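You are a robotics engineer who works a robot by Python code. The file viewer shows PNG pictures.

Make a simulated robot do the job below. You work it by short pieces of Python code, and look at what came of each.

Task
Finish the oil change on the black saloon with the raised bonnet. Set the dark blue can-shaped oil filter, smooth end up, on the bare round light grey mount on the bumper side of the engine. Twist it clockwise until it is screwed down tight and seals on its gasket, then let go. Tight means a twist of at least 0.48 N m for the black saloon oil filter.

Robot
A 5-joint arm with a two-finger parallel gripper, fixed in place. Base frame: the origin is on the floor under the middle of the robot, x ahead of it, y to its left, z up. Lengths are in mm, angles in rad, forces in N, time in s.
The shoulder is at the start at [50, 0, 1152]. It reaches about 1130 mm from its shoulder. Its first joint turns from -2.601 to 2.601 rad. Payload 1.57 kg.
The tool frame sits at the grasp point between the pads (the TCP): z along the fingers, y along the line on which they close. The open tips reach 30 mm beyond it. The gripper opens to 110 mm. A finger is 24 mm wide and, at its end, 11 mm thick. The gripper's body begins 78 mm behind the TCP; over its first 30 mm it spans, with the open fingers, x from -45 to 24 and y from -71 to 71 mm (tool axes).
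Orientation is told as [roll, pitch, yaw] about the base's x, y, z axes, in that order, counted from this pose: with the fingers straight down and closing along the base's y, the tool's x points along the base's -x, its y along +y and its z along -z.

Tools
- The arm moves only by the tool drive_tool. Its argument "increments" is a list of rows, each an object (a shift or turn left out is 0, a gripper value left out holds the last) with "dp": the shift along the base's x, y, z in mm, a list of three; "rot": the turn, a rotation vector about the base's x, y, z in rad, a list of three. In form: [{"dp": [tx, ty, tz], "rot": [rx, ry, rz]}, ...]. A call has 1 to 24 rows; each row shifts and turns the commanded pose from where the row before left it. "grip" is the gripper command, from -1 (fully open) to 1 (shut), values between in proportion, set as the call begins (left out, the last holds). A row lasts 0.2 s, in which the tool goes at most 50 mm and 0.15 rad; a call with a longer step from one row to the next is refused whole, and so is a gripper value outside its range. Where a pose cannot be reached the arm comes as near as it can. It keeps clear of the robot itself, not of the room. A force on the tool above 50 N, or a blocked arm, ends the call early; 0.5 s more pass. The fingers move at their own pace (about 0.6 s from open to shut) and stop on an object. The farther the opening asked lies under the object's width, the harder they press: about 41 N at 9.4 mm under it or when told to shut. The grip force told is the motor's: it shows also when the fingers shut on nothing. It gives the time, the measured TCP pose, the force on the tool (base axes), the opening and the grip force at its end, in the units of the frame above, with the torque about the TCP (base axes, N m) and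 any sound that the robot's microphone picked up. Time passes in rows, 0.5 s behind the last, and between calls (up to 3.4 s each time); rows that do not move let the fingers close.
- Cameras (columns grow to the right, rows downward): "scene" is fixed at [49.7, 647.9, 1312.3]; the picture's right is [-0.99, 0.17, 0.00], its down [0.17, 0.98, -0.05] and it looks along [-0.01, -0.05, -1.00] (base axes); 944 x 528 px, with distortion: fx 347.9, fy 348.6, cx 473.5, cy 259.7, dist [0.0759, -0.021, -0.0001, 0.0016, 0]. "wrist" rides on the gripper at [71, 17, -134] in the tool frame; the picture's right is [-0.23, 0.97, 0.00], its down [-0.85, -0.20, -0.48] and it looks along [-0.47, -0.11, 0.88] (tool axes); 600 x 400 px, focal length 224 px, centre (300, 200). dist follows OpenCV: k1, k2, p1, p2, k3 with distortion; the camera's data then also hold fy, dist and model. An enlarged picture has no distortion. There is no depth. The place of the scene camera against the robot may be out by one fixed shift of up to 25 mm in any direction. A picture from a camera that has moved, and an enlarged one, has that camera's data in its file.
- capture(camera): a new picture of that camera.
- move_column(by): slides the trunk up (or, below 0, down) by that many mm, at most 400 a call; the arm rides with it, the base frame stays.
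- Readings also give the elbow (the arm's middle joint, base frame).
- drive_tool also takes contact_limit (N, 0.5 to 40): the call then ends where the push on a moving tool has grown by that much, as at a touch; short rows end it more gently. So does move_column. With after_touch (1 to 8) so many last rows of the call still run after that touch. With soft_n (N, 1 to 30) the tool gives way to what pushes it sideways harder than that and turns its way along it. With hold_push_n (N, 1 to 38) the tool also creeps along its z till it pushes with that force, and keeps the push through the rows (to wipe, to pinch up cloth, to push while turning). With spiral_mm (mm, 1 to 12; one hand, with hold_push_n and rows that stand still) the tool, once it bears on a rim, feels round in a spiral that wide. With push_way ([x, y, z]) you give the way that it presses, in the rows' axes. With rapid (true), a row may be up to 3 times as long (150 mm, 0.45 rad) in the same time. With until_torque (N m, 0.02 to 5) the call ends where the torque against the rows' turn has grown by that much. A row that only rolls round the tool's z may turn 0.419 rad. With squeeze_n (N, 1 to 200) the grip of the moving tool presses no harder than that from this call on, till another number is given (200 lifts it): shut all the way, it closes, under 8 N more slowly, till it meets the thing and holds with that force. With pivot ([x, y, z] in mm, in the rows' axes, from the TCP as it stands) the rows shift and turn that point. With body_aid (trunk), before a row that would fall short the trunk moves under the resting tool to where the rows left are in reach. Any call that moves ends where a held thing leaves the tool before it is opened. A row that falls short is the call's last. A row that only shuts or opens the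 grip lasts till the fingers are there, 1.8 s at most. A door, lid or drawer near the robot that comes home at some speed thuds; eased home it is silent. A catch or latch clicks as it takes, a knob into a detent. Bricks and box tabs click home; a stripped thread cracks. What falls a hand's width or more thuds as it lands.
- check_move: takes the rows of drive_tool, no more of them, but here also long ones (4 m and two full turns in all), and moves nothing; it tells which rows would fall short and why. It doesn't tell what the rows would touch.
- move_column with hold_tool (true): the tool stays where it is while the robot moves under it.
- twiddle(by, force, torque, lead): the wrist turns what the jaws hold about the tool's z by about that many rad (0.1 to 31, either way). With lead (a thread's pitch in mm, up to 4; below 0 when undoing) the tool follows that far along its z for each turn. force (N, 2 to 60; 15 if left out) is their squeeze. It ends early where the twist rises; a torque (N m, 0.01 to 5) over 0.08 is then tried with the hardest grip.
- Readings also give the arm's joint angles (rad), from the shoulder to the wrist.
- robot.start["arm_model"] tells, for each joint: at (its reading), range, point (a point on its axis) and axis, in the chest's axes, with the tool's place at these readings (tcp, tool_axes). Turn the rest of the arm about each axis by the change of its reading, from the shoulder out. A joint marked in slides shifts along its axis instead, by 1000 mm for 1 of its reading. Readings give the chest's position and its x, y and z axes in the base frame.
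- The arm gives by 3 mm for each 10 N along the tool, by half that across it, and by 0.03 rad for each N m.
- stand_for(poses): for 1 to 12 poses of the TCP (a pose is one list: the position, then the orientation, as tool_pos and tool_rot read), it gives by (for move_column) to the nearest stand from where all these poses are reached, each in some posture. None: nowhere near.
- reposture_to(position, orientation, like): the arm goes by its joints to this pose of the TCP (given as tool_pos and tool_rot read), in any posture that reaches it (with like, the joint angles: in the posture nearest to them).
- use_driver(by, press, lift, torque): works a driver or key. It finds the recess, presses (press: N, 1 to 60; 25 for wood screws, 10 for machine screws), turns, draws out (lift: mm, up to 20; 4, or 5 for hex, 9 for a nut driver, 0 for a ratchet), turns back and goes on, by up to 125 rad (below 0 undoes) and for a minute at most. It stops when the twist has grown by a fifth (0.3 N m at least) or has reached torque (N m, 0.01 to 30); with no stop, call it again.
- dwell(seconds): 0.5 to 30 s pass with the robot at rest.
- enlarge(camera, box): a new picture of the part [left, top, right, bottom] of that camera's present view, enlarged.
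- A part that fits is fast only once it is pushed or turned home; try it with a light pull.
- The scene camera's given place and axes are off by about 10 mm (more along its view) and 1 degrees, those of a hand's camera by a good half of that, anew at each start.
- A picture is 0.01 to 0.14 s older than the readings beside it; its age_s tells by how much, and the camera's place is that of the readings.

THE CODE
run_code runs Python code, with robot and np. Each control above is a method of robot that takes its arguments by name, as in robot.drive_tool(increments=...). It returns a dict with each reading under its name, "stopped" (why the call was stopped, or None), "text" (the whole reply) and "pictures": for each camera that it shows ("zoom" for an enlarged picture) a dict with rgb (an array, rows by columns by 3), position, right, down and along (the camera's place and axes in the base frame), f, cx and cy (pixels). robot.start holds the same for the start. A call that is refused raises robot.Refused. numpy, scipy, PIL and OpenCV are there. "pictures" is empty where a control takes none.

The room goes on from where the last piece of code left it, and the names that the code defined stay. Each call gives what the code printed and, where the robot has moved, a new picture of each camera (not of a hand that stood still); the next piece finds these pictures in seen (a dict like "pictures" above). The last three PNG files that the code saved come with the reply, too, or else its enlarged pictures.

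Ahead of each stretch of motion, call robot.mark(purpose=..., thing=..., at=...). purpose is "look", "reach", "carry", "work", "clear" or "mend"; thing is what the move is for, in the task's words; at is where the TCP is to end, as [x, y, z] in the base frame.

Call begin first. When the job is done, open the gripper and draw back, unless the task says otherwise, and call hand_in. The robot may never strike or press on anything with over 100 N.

Request:
begin()

```text
The code runs in /workdir/runs/start0.
clock: 0.0
tool_pos: [-180.5, 562.3, 913.7]
tool_rot: [-0.001, -0.001, 0.0]
force: [0.4, 0.5, -0.6]
wrist_torque: [0.0, 0.02, 0.02]
finger_gap: 110.1
finger_force: 0.0
joint angles: [-1.96, 0.0, 0.0, 0.087, 0.0, -1.571, 1.96]
elbow: [-138.7, 468.1, 1151.6]
trunk travel left (down, up): [-647.0, 323.0]
chest position: [0.3, 0.2, 1152.1]
chest axes: [[1.0, 0.0, 0.0002], [0.0, 1.0, -0.0001], [-0.0002, 0.0001, 1.0]]
at 0 s; pictures: scene, wrist
```

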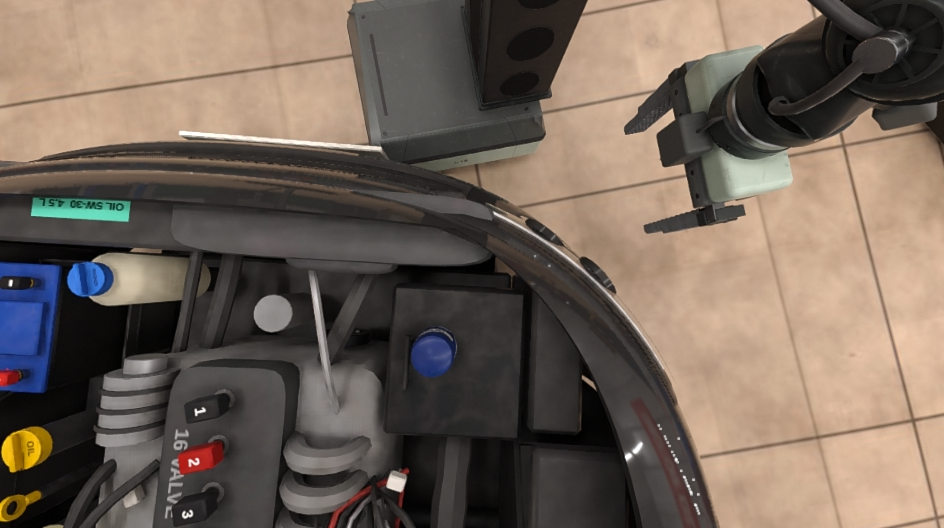

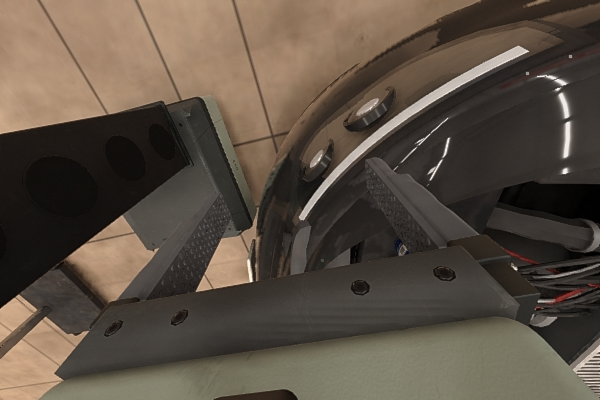

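```python
import pprint
s=robot.start
for k,v in s.items():
    if k!='pictures': print(k, v)
for c,p in s['pictures'].items():
    print(c,{k:v for k,v in p.items() if k!='rgb'})
from PIL import Image
z1=robot.enlarge(camera='scene',box=[380,300,500,400])
z2=robot.enlarge(camera='scene',box=[220,260,340,360])
z3=robot.enlarge(camera='scene',box=[160,200,580,480])
for i,z in enumerate([z1,z2,z3]):
    p=z['pictures']['zoom']; print({k:v for k,v in p.items() if k!='rgb'},p['rgb'].shape)
    Image.fromarray(p['rgb']).save(f'z{i}.png')
```

```text
stopped None
text clock: 0.0
tool_pos: [-180.5, 562.3, 913.7]
tool_rot: [-0.001, -0.001, 0.0]
force: [0.4, 0.5, -0.6]
wrist_torque: [0.0, 0.02, 0.02]
finger_gap: 110.1
finger_force: 0.0
joint angles: [-1.96, 0.0, 0.0, 0.087, 0.0, -1.571, 1.96]
elbow: [-138.7, 468.1, 1151.6]
trunk travel left (down, up): [-647.0, 323.0]
chest position: [0.3, 0.2, 1152.1]
chest axes: [[1.0, 0.0, 0.0002], [0.0, 1.0, -0.0001], [-0.0002, 0.0001, 1.0]]
clock 0.0
tool_pos [-180.5, 562.3, 913.7]
tool_rot [-0.001, -0.001, 0.0]
force [0.4, 0.5, -0.6]
wrist_torque [0.0, 0.02, 0.02]
finger_gap 110.1
finger_force 0.0
joint angles [-1.96, 0.0, 0.0, 0.087, 0.0, -1.571, 1.96]
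elbow [-138.7, 468.1, 1151.6]
trunk travel left (down, up) [-647.0, 323.0]
chest position [0.3, 0.2, 1152.1]
chest axes [[1.0, 0.0, 0.0002], [0.0, 1.0, -0.0001], [-0.0002, 0.0001, 1.0]]
arm_model {'at': [-1.95931, 0.00017, 0.0, 0.08674, 0.0, -1.5708, 1.95931], 'range': [[-2.56563, 2.56563], [0.0, 0.0], [0.0, 0.0], [0.0, 0.38397], [-2.86234, 2.86234], [-2.00713, 2.00713], [-3.00197, 3.00197]], 'point': [[50.2, -0.1, -109.9], [50.2, -0.1, 0.1], [-101.4, 370.1, 0.2], [-141.8, 469.0, 0.2], [-141.8, 469.0, 0.2], [-179.7, 561.5, 0.2], [-179.7, 561.5, -64.8]], 'axis': [[-0.0002, 0.0001, -1.0], [0.0, 0.0, 0.0], [0.0, 0.0, 0.0], [-0.3788, 0.9255, 0.0001], [-0.3788, 0.9255, 0.0001], [0.9255, 0.3788, -0.0001], [-0.0001, 0.0001, -1.0]], 'slides': [False, False, False, True, False, False, False], 'tcp': [-179.7, 561.5, -237.8], 'tool_axes': [[-1.0, 0.0, 0.0001], [0.0, 1.0, 0.0001], [-0.0001, 0.0001, -1.0]]}
scene {'position': array([  49.7,  647.9, 1312.3]), 'right': array([-0.9859,  0.1673,  0.    ]), 'down': array([ 0.1671,  0.9845, -0.0531]), 'along': array([-0.0089, -0.0523, -0.9986]), 'f': 347.9, 'cx': 473.5, 'cy': 259.7, 'fy': 348.6, 'dist': array([ 0.0759, -0.021 , -0.0001,  0.0016,  0.    ]), 'model': 'radial', 'age_s': 0.035}
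wrist {'position': array([-251.3,  578.6, 1047.8]), 'right': array([2.278e-01, 9.737e-01, 9.000e-04]), 'down': array([ 0.8549, -0.2004,  0.4785]), 'along': array([ 0.4661, -0.1083, -0.8781]), 'f': 224.5, 'cx': 300.0, 'cy': 200.0, 'age_s': 0.045}
{'position': array([  49.7,  647.9, 1312.3]), 'right': array([-0.9859,  0.1673,  0.    ]), 'down': array([ 0.1671,  0.9845, -0.0531]), 'along': array([-0.0089, -0.0523, -0.9986]), 'f': 1850.0, 'cx': 649.1, 'cy': -212.8, 'age_s': 0.035} (523, 944, 3)
{'position': array([  49.7,  647.9, 1312.3]), 'right': array([-0.9859,  0.1673,  0.    ]), 'down': array([ 0.1671,  0.9845, -0.0531]), 'along': array([-0.0089, -0.0523, -0.9986]), 'f': 1850.0, 'cx': 1477.0, 'cy': -1.8, 'age_s': 0.035} (523, 944, 3)
{'position': array([  49.7,  647.9, 1312.3]), 'right': array([-0.9859,  0.1673,  0.    ]), 'down': array([ 0.1671,  0.9845, -0.0531]), 'along': array([-0.0089, -0.0523, -0.9986]), 'f': 667.3, 'cx': 659.3, 'cy': 113.4, 'age_s': 0.035} (523, 944, 3)
at 0 s; pictures: z0.png, z1.png, z2.png
```

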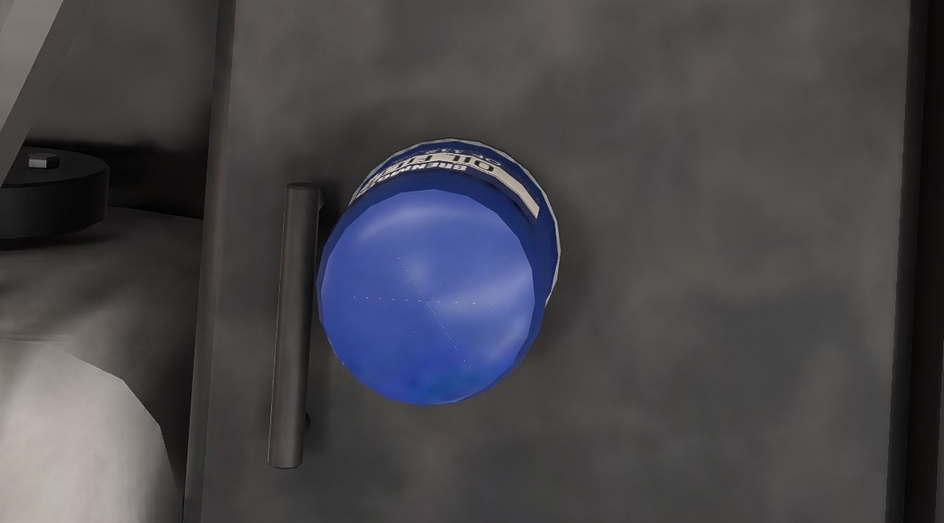

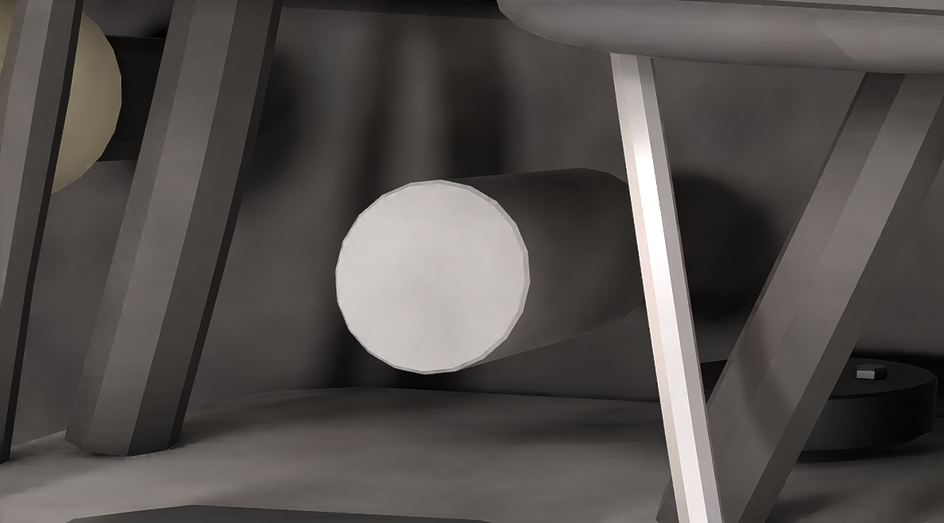

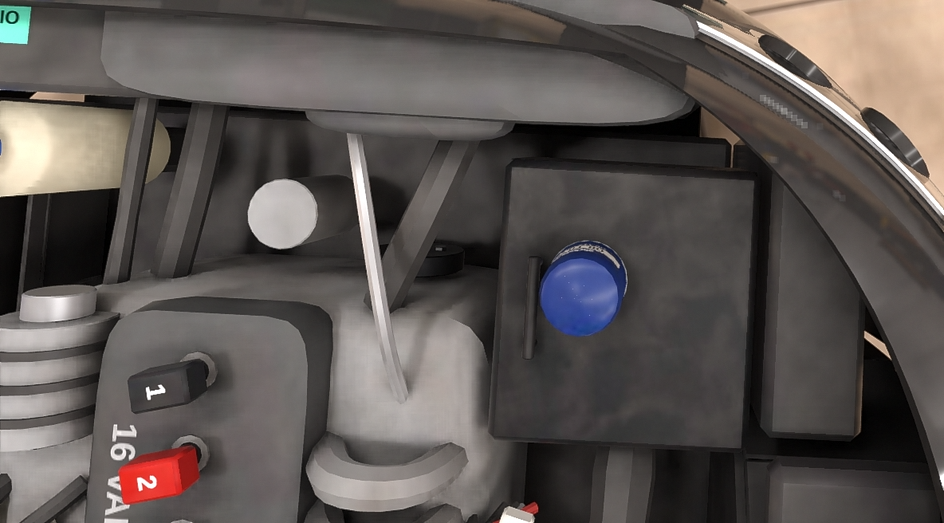

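```python
Z1,Z2,Z3=[z['pictures']['zoom'] for z in (z1,z2,z3)]
w1=robot.enlarge(camera='wrist',box=[360,215,450,275])['pictures']['zoom']
w2=robot.enlarge(camera='wrist',box=[280,80,600,340])['pictures']['zoom']
s4=robot.enlarge(camera='scene',box=[440,150,800,520])['pictures']['zoom']
for i,p in enumerate([w1,w2,s4]):
    print({k:v for k,v in p.items() if k!='rgb'},p['rgb'].shape)
    Image.fromarray(p['rgb']).save(f'z{i}.png')
```

```text
{'position': array([-251.3,  578.6, 1047.8]), 'right': array([2.278e-01, 9.737e-01, 9.000e-04]), 'down': array([ 0.8549, -0.2004,  0.4785]), 'along': array([ 0.4661, -0.1083, -0.8781]), 'f': 1496.4, 'cx': -400.0, 'cy': -100.0, 'age_s': 0.045} (400, 600, 3)
{'position': array([-251.3,  578.6, 1047.8]), 'right': array([2.278e-01, 9.737e-01, 9.000e-04]), 'down': array([ 0.8549, -0.2004,  0.4785]), 'along': array([ 0.4661, -0.1083, -0.8781]), 'f': 345.3, 'cx': 138.5, 'cy': 184.6, 'age_s': 0.045} (400, 600, 3)
{'position': array([  49.7,  647.9, 1312.3]), 'right': array([-0.9859,  0.1673,  0.    ]), 'down': array([ 0.1671,  0.9845, -0.0531]), 'along': array([-0.0089, -0.0523, -0.9986]), 'f': 505.6, 'cx': 270.9, 'cy': 157.8, 'age_s': 0.035} (523, 944, 3)
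at 0 s; pictures: z0.png, z1.png, z2.png
```

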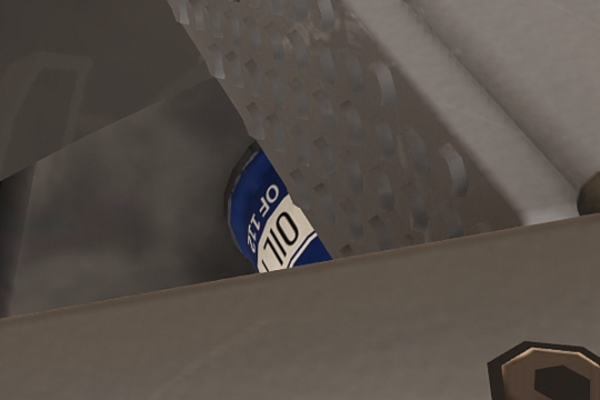

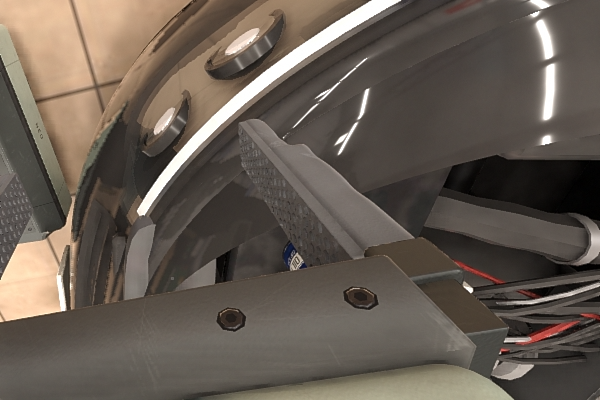

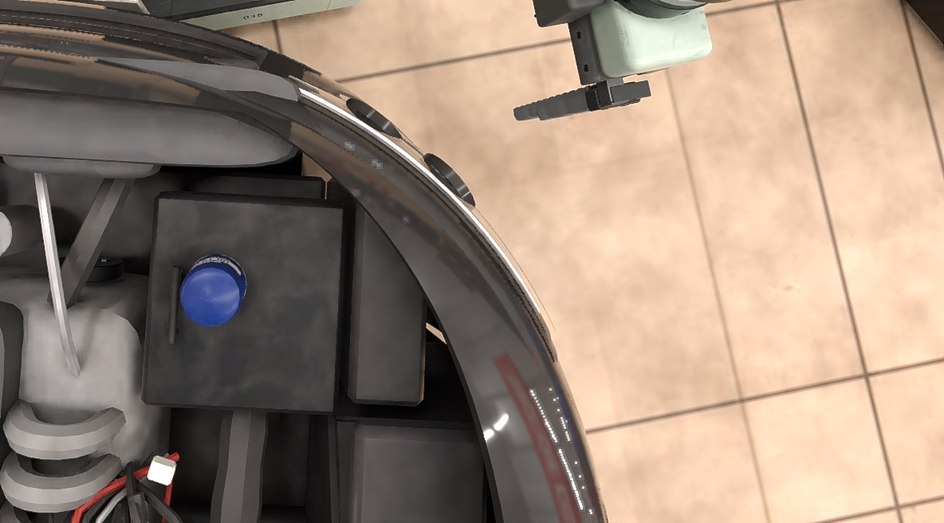

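```python
def ray(p,u,v):
    d=p['along']+p['right']*(u-p['cx'])/p['f']+p['down']*(v-p['cy'])/p.get('fy',p['f'])
    return np.array(p['position'],float), d/np.linalg.norm(d)
def tri(*rs):
    A=np.zeros((3,3));b=np.zeros(3)
    for o,d in rs:
        M=np.eye(3)-np.outer(d,d);A+=M;b+=M@o
    x=np.linalg.solve(A,b)
    return x,[round(float(np.linalg.norm(np.cross(x-o,d))),1) for o,d in rs]
def atz(p,u,v,z):
    o,d=ray(p,u,v); return o+d*(z-o[2])/d[2]
def proj(p,X):
    X=np.asarray(X,float)-p['position']
    z=X@p['along']
    return np.stack([p['cx']+p['f']*(X@p['right'])/z,p['cy']+p.get('fy',p['f'])*(X@p['down'])/z],-1)
print('O',tri(ray(w1,285,228),ray(Z1,480,168)))
print('lamp1',tri(ray(w2,243,42),ray(s4,455,175)))
print('lamp2',tri(ray(w2,165,121),ray(s4,378,112)))
for z in (650,700,720,750,780,800):
    print(z,'top',atz(Z1,427,300,z),np.linalg.norm(atz(Z1,318,290,z)-atz(Z1,545,290,z)),'bottom',atz(Z1,455,243,z),'mount',atz(Z2,431,277,z),np.linalg.norm(atz(Z2,336,277,z)-atz(Z2,529,277,z)))
```

```text
O (array([125.41386454, 729.89071149, 662.69688109]), [5.1, 5.1])
lamp1 (array([-185.92886418,  675.28674281,  661.48270696]), [0.0, 0.0])
lamp2 (array([-110.26445519,  577.65344567,  631.47606161]), [2.4, 2.4])
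650 top [151.51676109 778.950826   650.        ] 80.22011053374113 bottom [138.54240996 760.96269028 650.        ] mount [427.17961031 648.87014718 650.        ] 68.6404034263619
700 top [143.83015675 769.05721087 700.        ] 74.16393428930952 bottom [131.83529762 752.42708027 700.        ] mount [398.68198006 648.79690642 700.        ] 63.458431251640434
720 top [140.75551501 765.09976482 720.        ] 71.74146379153693 bottom [129.15245269 749.01283626 720.        ] mount [387.28292796 648.76761011 720.        ] 61.38564238175168
750 top [136.14355241 759.16359574 750.        ] 68.1077580448779 bottom [125.12818529 743.89147025 750.        ] mount [370.18434981 648.72366565 750.        ] 58.27645907691874
780 top [131.5315898  753.22742667 780.        ] 64.47405229821896 bottom [121.10391789 738.77010424 780.        ] mount [353.08577165 648.67972119 780.        ] 55.167275772085844
800 top [128.45694807 749.26998061 800.        ] 62.05158180044631 bottom [118.42107296 735.35586023 800.        ] mount [341.68671955 648.65042489 800.        ] 53.09448690219722
at 0 s; pictures: none, as the robot has not moved
```

```python
print('strip end',tri(ray(w2,141,216),ray(s4,300,90)))
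print('box corner',tri(ray(w2,216,258),ray(s4,342,209)))
print('duct clamp',tri(ray(w2,445,190),ray(s4,252,412)))
from scipy.spatial.transform import Rotation as Rot
cur=dict(robot.start)
def rows_to(p0,p1,dyaw,n,ease=True):
    t=np.linspace(0,1,n+1)
    s=(0.5*t+0.5*(3*t**2-2*t**3)) if ease else t
    d=np.diff(s)
    return [{'dp':list(map(float,(np.array(p1,float)-np.array(p0,float))*k)),'rot':[0,0,float(dyaw*k)]} for k in d]
rows=rows_to(cur['tool_pos'],[40,705,895],1.1,10)
print(robot.check_move(increments=rows)['text'])
print(robot.stand_for(poses=[[140,763,710,0,0,1.57],[467,649,650,0,0,3.0]]))
```

```text
strip end (array([ -6.9509876 , 530.0488512 , 672.74912847]), [5.1, 5.1])
box corner (array([-17.17973543, 642.94842923, 790.09770911]), [41.7, 41.7])
duct clamp (array([123.70407418, 974.32192078, 574.41387816]), [13.4, 13.4])
would fall short: row 3, 5, 7, 9 (row 3: the arm can't take that pose from this posture; short by 28.0 mm and 0.122 rad; no clear posture reaches the last pose from here; with body_aid the robot looks for a place from which the rows are in reach)
{'stopped': None, 'text': 'by: None', 'by': None, 'pictures': {}}
at 0 s; pictures: scene, wrist
```

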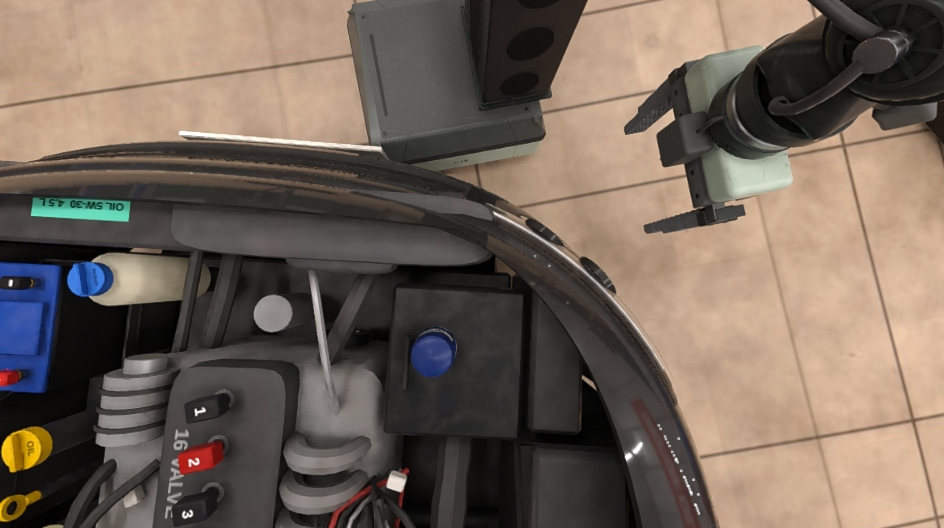

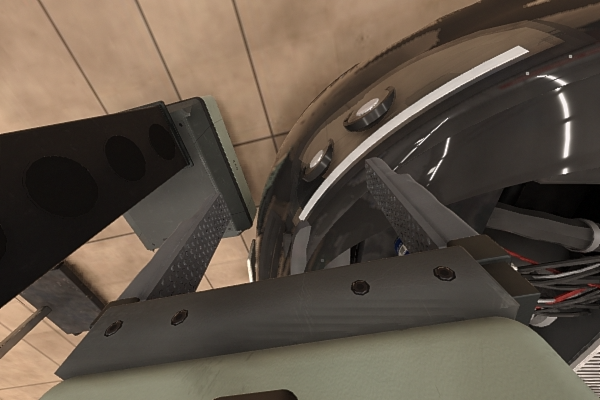

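```python
p0=cur['tool_pos']
for tgt,dy in [([40,705,p0[2]],1.1),([40,705,p0[2]],0),([40,705,895],0),(p0,1.1),([p0[0],p0[1],895],0),([p0[0],p0[1],850],0),([p0[0],p0[1],750],0)]:
    print(tgt,dy,robot.check_move(increments=rows_to(p0,tgt,dy,10))['text'])
print(robot.stand_for(poses=[[140,763,710,0,0,1.57]])['text'],robot.stand_for(poses=[[467,649,650,0,0,3.0]])['text'])
```

```text
[40, 705, 913.7] 1.1 every row is in reach
[40, 705, 913.7] 0 every row is in reach
[40, 705, 895] 0 would fall short: row 3, 5, 7, 9 (row 3: the arm can't take that pose from this posture; short by 28.0 mm and 0.0 rad; no clear posture reaches the last pose from here; with body_aid the robot looks for a place from which the rows are in reach)
[-180.5, 562.3, 913.7] 1.1 every row is in reach
[-180.5, 562.3, 895] 0 would fall short: row 4, 7, 9 (row 4: the arm can't take that pose from this posture; short by 4.0 mm and 0.0 rad; no clear posture reaches the last pose from here; with body_aid the robot looks for a place from which the rows are in reach)
[-180.5, 562.3, 850] 0 would fall short: row 1, 2, 3, 4, 5, 6, 7, 8, 9, 10 (row 1: the arm can't take that pose from this posture; short by 4.0 mm and 0.0 rad; no clear posture reaches the last pose from here; with body_aid the robot looks for a place from which the rows are in reach)
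[-180.5, 562.3, 750] 0 would fall short: row 1, 2, 3, 4, 5, 6, 7, 8, 9, 10 (row 1: the arm can't take that pose from this posture; short by 10.0 mm and 0.0 rad; no clear posture reaches the last pose from here; with body_aid the robot looks for a place from which the rows are in reach)
by: None by: None
at 0 s; pictures: scene, wrist
```

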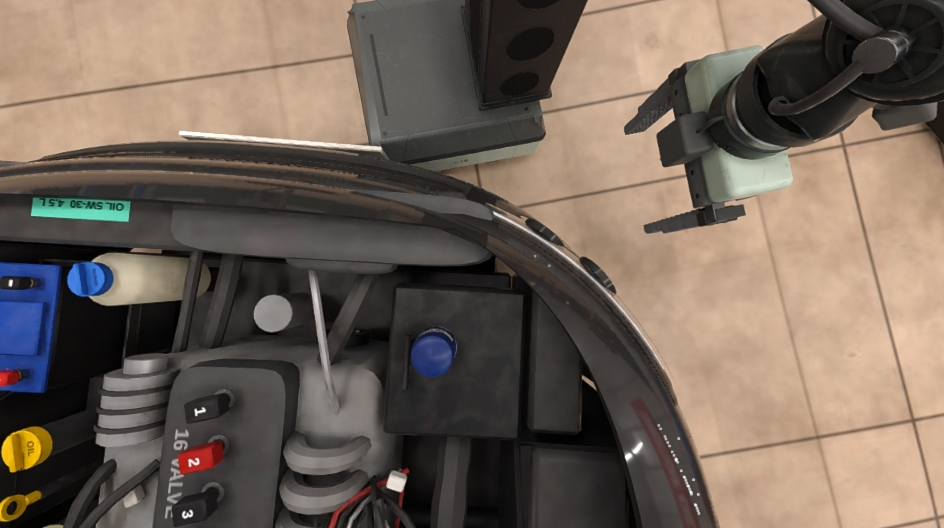

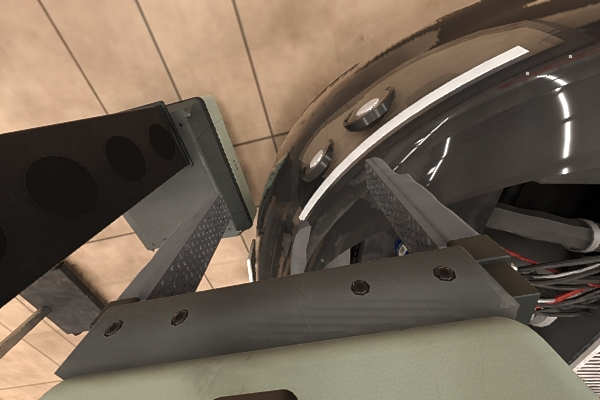

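```python
views={'start':{'wrist':robot.start['pictures']['wrist'],'r':robot.start}}
def show(r):
    print({k:r.get(k) for k in ['stopped','clock','tool_pos','tool_rot','force','wrist_torque','finger_gap','finger_force','joint angles','chest position']})
robot.mark(purpose='reach',thing='dark blue oil filter',at=[140,763,710])
r=robot.drive_tool(increments=rows_to(p0,[75,730,p0[2]],1.45,13))
print(r['text']); cur=r
views['a']={'wrist':r['pictures']['wrist'],'scene':r['pictures']['scene'],'r':r}
```

```text
clock: 3.1
tool_pos: [74.8, 728.0, 915.1]
tool_rot: [0.005, 0.003, 1.451]
force: [-1.4, 0.2, -0.5]
wrist_torque: [-0.01, 0.01, 0.02]
finger_gap: 110.1
finger_force: 0.1
joint angles: [-1.534, 0.0, 0.0, 0.209, 0.005, -1.574, 0.082]
elbow: [74.8, 631.0, 1151.5]
joints allow a turn about the tool's z of: [2.793, -2.967]
trunk travel left (down, up): [-647.0, 323.0]
chest position: [0.3, 0.1, 1152.1]
chest axes: [[1.0, 0.0, 0.0002], [0.0, 1.0, 0.0], [-0.0002, 0.0, 1.0]]
Traceback (most recent call last):
  File "code6", line 8, in <module>
    views['a']={'wrist':r['pictures']['wrist'],'scene':r['pictures']['scene'],'r':r}
                        ~~~~~~~~~~~~~^^^^^^^^^
KeyError: 'wrist'
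at 3 s; pictures: scene, wrist
```

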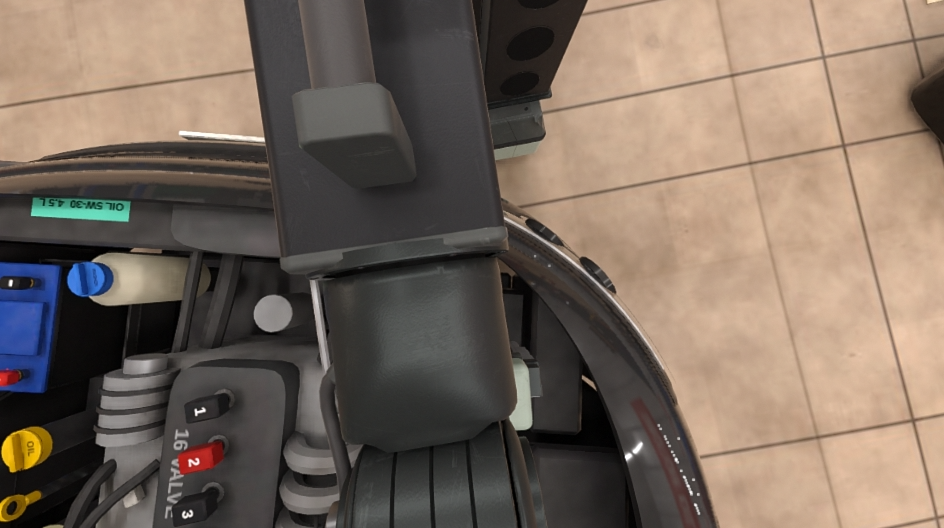

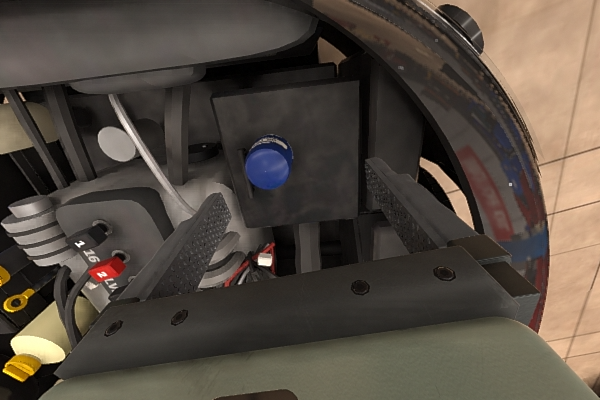

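```python
views['a']={'wrist':seen['wrist'],'scene':seen['scene'],'r':r}
def zoom(cam,box): return robot.enlarge(camera=cam,box=list(map(int,box)))['pictures']['zoom']
def save(ps):
    for i,p in enumerate(ps): Image.fromarray(p['rgb']).save(f'z{i}.png')
aF=zoom('wrist',[220,128,319,194]); aM=zoom('wrist',[68,111,167,177]); aO=zoom('wrist',[0,70,330,290])
save([aF,aM,aO])
print({k:v for k,v in aF.items() if k!='rgb'})
```

```text
{'position': array([  50.7,  659.8, 1047.9]), 'right': array([-0.94  ,  0.3412,  0.0044]), 'down': array([0.3022, 0.8264, 0.4752]), 'along': array([ 0.1584,  0.448 , -0.8799]), 'f': 1360.4, 'cx': 484.8, 'cy': 436.4, 'age_s': 0.036}
at 3 s; pictures: z0.png, z1.png, z2.png
```

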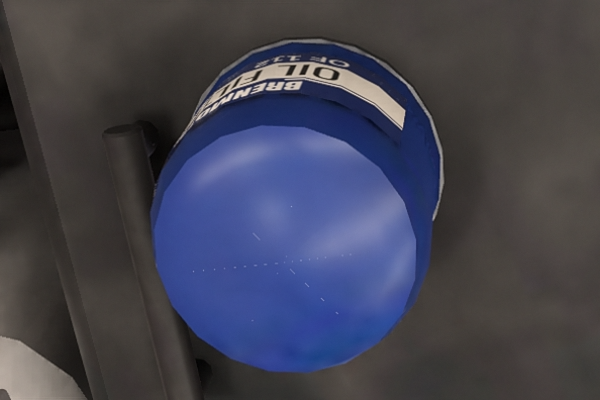

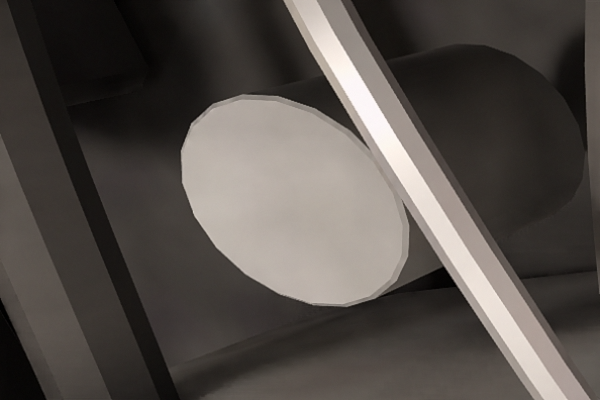

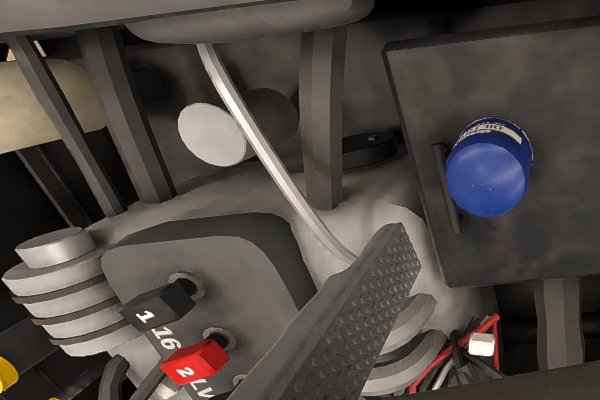

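```python
np.set_printoptions(precision=2,suppress=True)
print('O ww',tri(ray(w1,285,228),ray(aF,326,73)))
print('O all',tri(ray(w1,285,228),ray(aF,326,73),ray(Z1,480,168)))
print('O as',tri(ray(aF,326,73),ray(Z1,480,168)))
print('top',tri(ray(aF,284,262),ray(Z1,426,301)))
print('mount',tri(ray(aM,296,201),ray(Z2,431,277)))
for z in (620,640,660,700,720,740):
    print(z,'top',atz(aF,284,262,z),'bot rim',atz(aF,305,38,z),atz(aF,443,170,z))
for z in (540,560,580,600,620): print(z,atz(aM,296,201,z),atz(Z2,431,277,z))
print('plug1',tri(ray(aO,146,317),ray(Z3,155,392)))
print('cover corner',tri(ray(aO,268,237),ray(Z3,298,335)))
print('rod top',tri(ray(aO,205,45),ray(Z3,354,135)))
print('box corner',tri(ray(aO,386,50),ray(Z3,511,165)))
```

```text
O ww (array([122.47, 727.21, 666.24]), [3.6, 3.6])
O all (array([123.83, 730.11, 664.03]), [5.8, 2.0, 4.5])
O as (array([128.92, 739.19, 624.84]), [0.8, 0.8])
top (array([144.79, 767.98, 701.9 ]), [1.3, 1.3])
mount (array([502.35, 644.89, 516.81]), [4.2, 4.2])
620 top [168.15 792.38 620.  ] bot rim [132.17 727.32 620.  ] [107.03 781.03 620.  ]
640 top [162.66 786.18 640.  ] bot rim [128.36 724.16 640.  ] [104.4  775.36 640.  ]
660 top [157.17 779.98 660.  ] bot rim [124.55 721.01 660.  ] [101.77 769.7  660.  ]
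700 top [146.19 767.59 700.  ] bot rim [116.94 714.69 700.  ] [ 96.5  758.36 700.  ]
720 top [140.7  761.39 720.  ] bot rim [113.13 711.54 720.  ] [ 93.87 752.7  720.  ]
740 top [135.21 755.2  740.  ] bot rim [109.32 708.38 740.  ] [ 91.23 747.03 740.  ]
540 [481.82 641.55 540.  ] [489.87 649.03 540.  ]
560 [464.85 642.27 560.  ] [478.48 649.   560.  ]
580 [447.87 642.99 580.  ] [467.08 648.97 580.  ]
600 [430.89 643.71 600.  ] [455.68 648.94 600.  ]
620 [413.92 644.43 620.  ] [444.28 648.91 620.  ]
plug1 (array([512.17, 776.67, 727.26]), [4.4, 4.4])
cover corner (array([459.69, 774.5 , 595.3 ]), [3.3, 3.3])
rod top (array([352.12, 578.93, 633.44]), [3.4, 3.4])
box corner (array([204.41, 636.8 , 614.19]), [1.9, 1.9])
at 3 s; pictures: none, as the robot has not moved
```

```python
cmd=np.array([75,730,p0[2]],float); cyaw=1.45
r=robot.drive_tool(increments=rows_to(cmd,[141,762,cmd[2]],0.75,7)); cmd[:2]=[141,762]; cyaw+=0.75
show(r)
def zoom_at(X,half=50,base=None):
    p=base if base is not None else robot.capture(camera='wrist')['pictures']['wrist']
    u,v=proj(p,X); hw=half; hh=half*2/3
    u=min(max(u,hw),600-hw); v=min(max(v,hh),400-hh)
    return zoom('wrist',[round(u-hw),round(v-hh),round(u+hw),round(v+hh)])
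b=robot.capture(camera='wrist')['pictures']['wrist']
views['b']={'wrist':b,'r':r}
bF=zoom_at([141,762,680],54,b); bM=zoom_at([480,645,545],54,b)
r=robot.move_column(by=-120); show(r)
c=robot.capture(camera='wrist')['pictures']['wrist']
views['c']={'wrist':c,'r':r}
cF=zoom_at([141,762,690],78,c)
save([bF,bM,cF])
```

```text
{'stopped': None, 'clock': 4.8, 'tool_pos': [140.9, 762.4, 913.7], 'tool_rot': [0.005, 0.001, 2.198], 'force': [0.1, 0.3, -0.3], 'wrist_torque': [0.0, 0.0, 0.02], 'finger_gap': 110.1, 'finger_force': 0.0, 'joint angles': [-1.45, 0.0, 0.0, 0.248, 0.003, -1.574, -0.749], 'chest position': [0.5, 0.3, 1152.1]}
{'stopped': None, 'clock': 6.8, 'tool_pos': [142.0, 762.6, 795.0], 'tool_rot': [0.004, 0.002, 2.195], 'force': [0.0, 0.2, -0.3], 'wrist_torque': [-0.01, -0.01, 0.02], 'finger_gap': 110.1, 'finger_force': 0.1, 'joint angles': [-1.45, 0.0, 0.0, 0.248, 0.002, -1.574, -0.745], 'chest position': [0.4, 0.4, 1032.4]}
at 7 s; pictures: scene, wrist, z0.png, z1.png, z2.png
```

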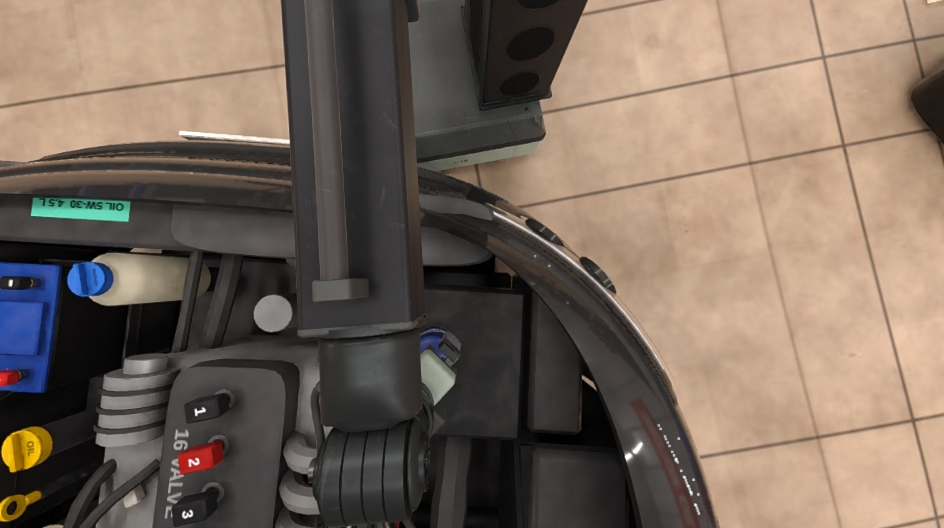

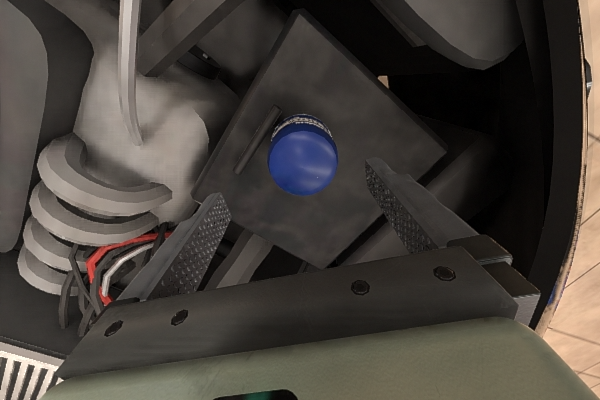

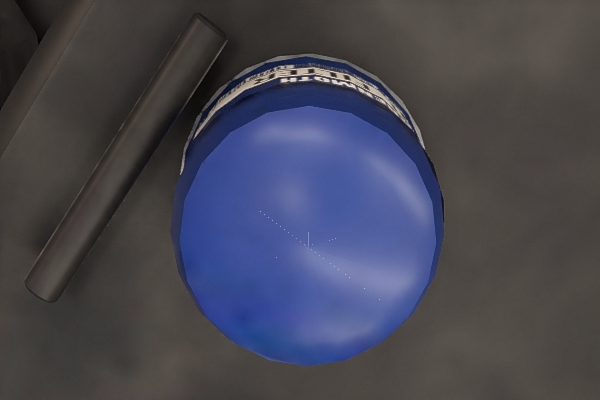

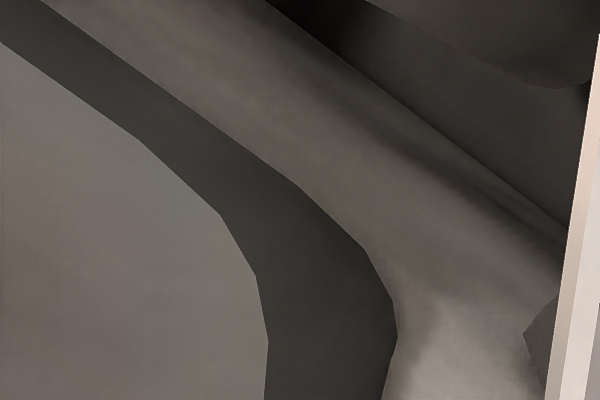

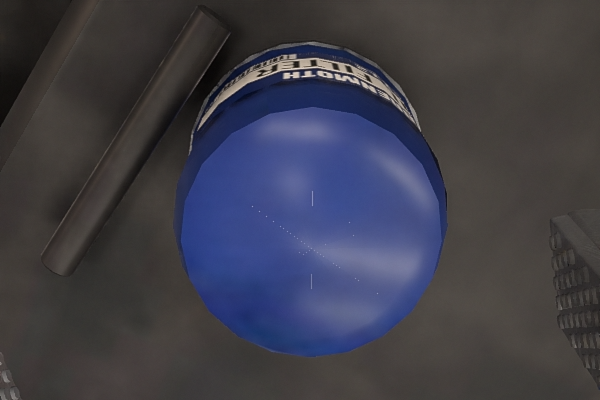

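```python
print('top',tri(ray(aF,284,262),ray(bF,308,246),ray(cF,312,248)))
print('top ab',tri(ray(aF,284,262),ray(bF,308,246)))
print('top bc',tri(ray(bF,308,246),ray(cF,312,248)))
fL=zoom('wrist',[110,180,290,300]); fR=zoom('wrist',[335,145,515,265])
# full-resolution mosaic of present view (3x)
def mosaic(cam='wrist',k=3):
    W,H=600,400
    w,h=W//k if W%k==0 else None,None
    out=np.zeros((H*4,W*4,3),np.uint8)
    for i in range(4):
        for j in range(4):
            z=zoom(cam,[150*j,100*i,150*(j+1),100*(i+1)])
            out[400*i:400*(i+1),600*j:600*(j+1)]=z['rgb']
            if i==0 and j==0: m=dict(z)
    m['rgb']=out
    return m
cM=mosaic(); views['c']['mos']=cM
print({k:v for k,v in cM.items() if k!='rgb'})
save([fL,fR,cM])
```

```text
top (array([138.71, 761.76, 726.07]), [2.2, 2.1, 0.3])
top ab (array([138.9 , 761.94, 725.19]), [2.1, 2.1])
top bc (array([136.7 , 766.59, 712.46]), [0.4, 0.4])
{'position': array([170.7, 694.6, 928.6]), 'right': array([-0.92, -0.39,  0.  ]), 'down': array([-0.34,  0.81,  0.48]), 'along': array([-0.19,  0.44, -0.88]), 'f': 897.9, 'cx': 1200.0, 'cy': 800.0, 'age_s': 0.042}
at 7 s; pictures: z0.png, z1.png
```

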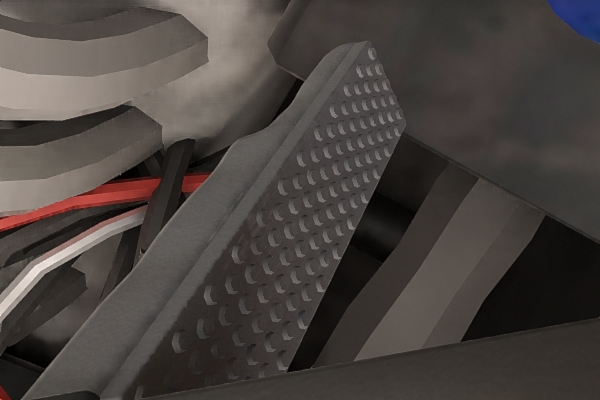

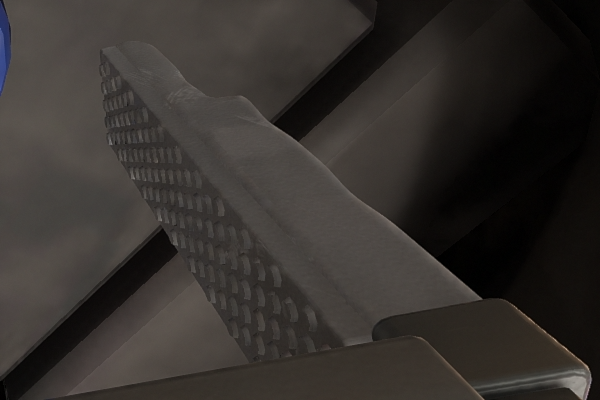

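```python
import cv2
R0=np.diag([-1.,1,-1])
def toolT(r):
    return Rot.from_euler('xyz',r['tool_rot']).as_matrix()@R0, np.array(r['tool_pos'],float)
for k in ['start','a','b','c']:
    Rt,pt=toolT(views[k]['r']); p=views[k]['wrist']
    print(k,Rt.T@(p['position']-pt),(Rt.T@p['right']).round(4)*100,(Rt.T@p['along']).round(4)*100)
Rt,pt=toolT(views['c']['r'])
def tray(p,u,v,Rt,pt):
    o,d=ray(p,u,v); return Rt.T@(o-pt),Rt.T@d
for p,uv,y in [(fL,(370,41),-55),(fL,(406,124),-55),(fR,(101,49),55),(fR,(107,140),55),(fL,(288,370),-55),(fR,(248,361),55),(fL,(135,385),-55),(fR,(345,345),55)]:
    o,d=tray(p,*uv,Rt,pt); print(uv,o+d*(y-o[1])/d[1],o+d*(30-o[2])/d[2])
up=lambda im,k:cv2.resize(im,None,fx=k,fy=k,interpolation=cv2.INTER_CUBIC)
Image.fromarray(up(views['a']['wrist']['rgb'],2)).save('z0.png')
Image.fromarray(up(views['b']['wrist']['rgb'],2)).save('z1.png')
Image.fromarray(cv2.resize(cM['rgb'],(1200,800),interpolation=cv2.INTER_AREA)).save('z2.png')
```

```text
start [  70.67   16.17 -134.19] [-22.78  97.37  -0.16] [-46.52 -10.74  87.87]
a [  70.99   16.44 -132.51] [-22.64  97.41  -0.02] [-46.64 -10.81  87.8 ]
b [  72.25   16.88 -134.15] [-22.5   97.44  -0.01] [-46.61 -10.75  87.82]
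c [  72.22   16.99 -133.39] [-22.68  97.39  -0.09] [-46.64 -10.78  87.8 ]
(370, 41) [ 14.26 -55.    11.78] [  6.99 -64.04  30.  ]
(406, 124) [ -7.33 -55.    11.21] [-17.66 -64.35  30.  ]
(101, 49) [ 4.07 55.   39.94] [ 7.98 52.82 30.  ]
(107, 140) [-22.32  55.    43.22] [-15.24  52.15  30.  ]
(288, 370) [ -7.68 -55.   -56.19] [ -96.89 -135.38   30.  ]
(248, 361) [-20.58  55.   -42.5 ] [-94.61  85.32  30.  ]
(135, 385) [ 14.11 -55.   -75.64] [ -92.18 -186.68   30.  ]
(345, 345) [  5.4   55.   -68.01] [-94.77 111.98  30.  ]
at 7 s; pictures: z0.png, z1.png, z2.png
```

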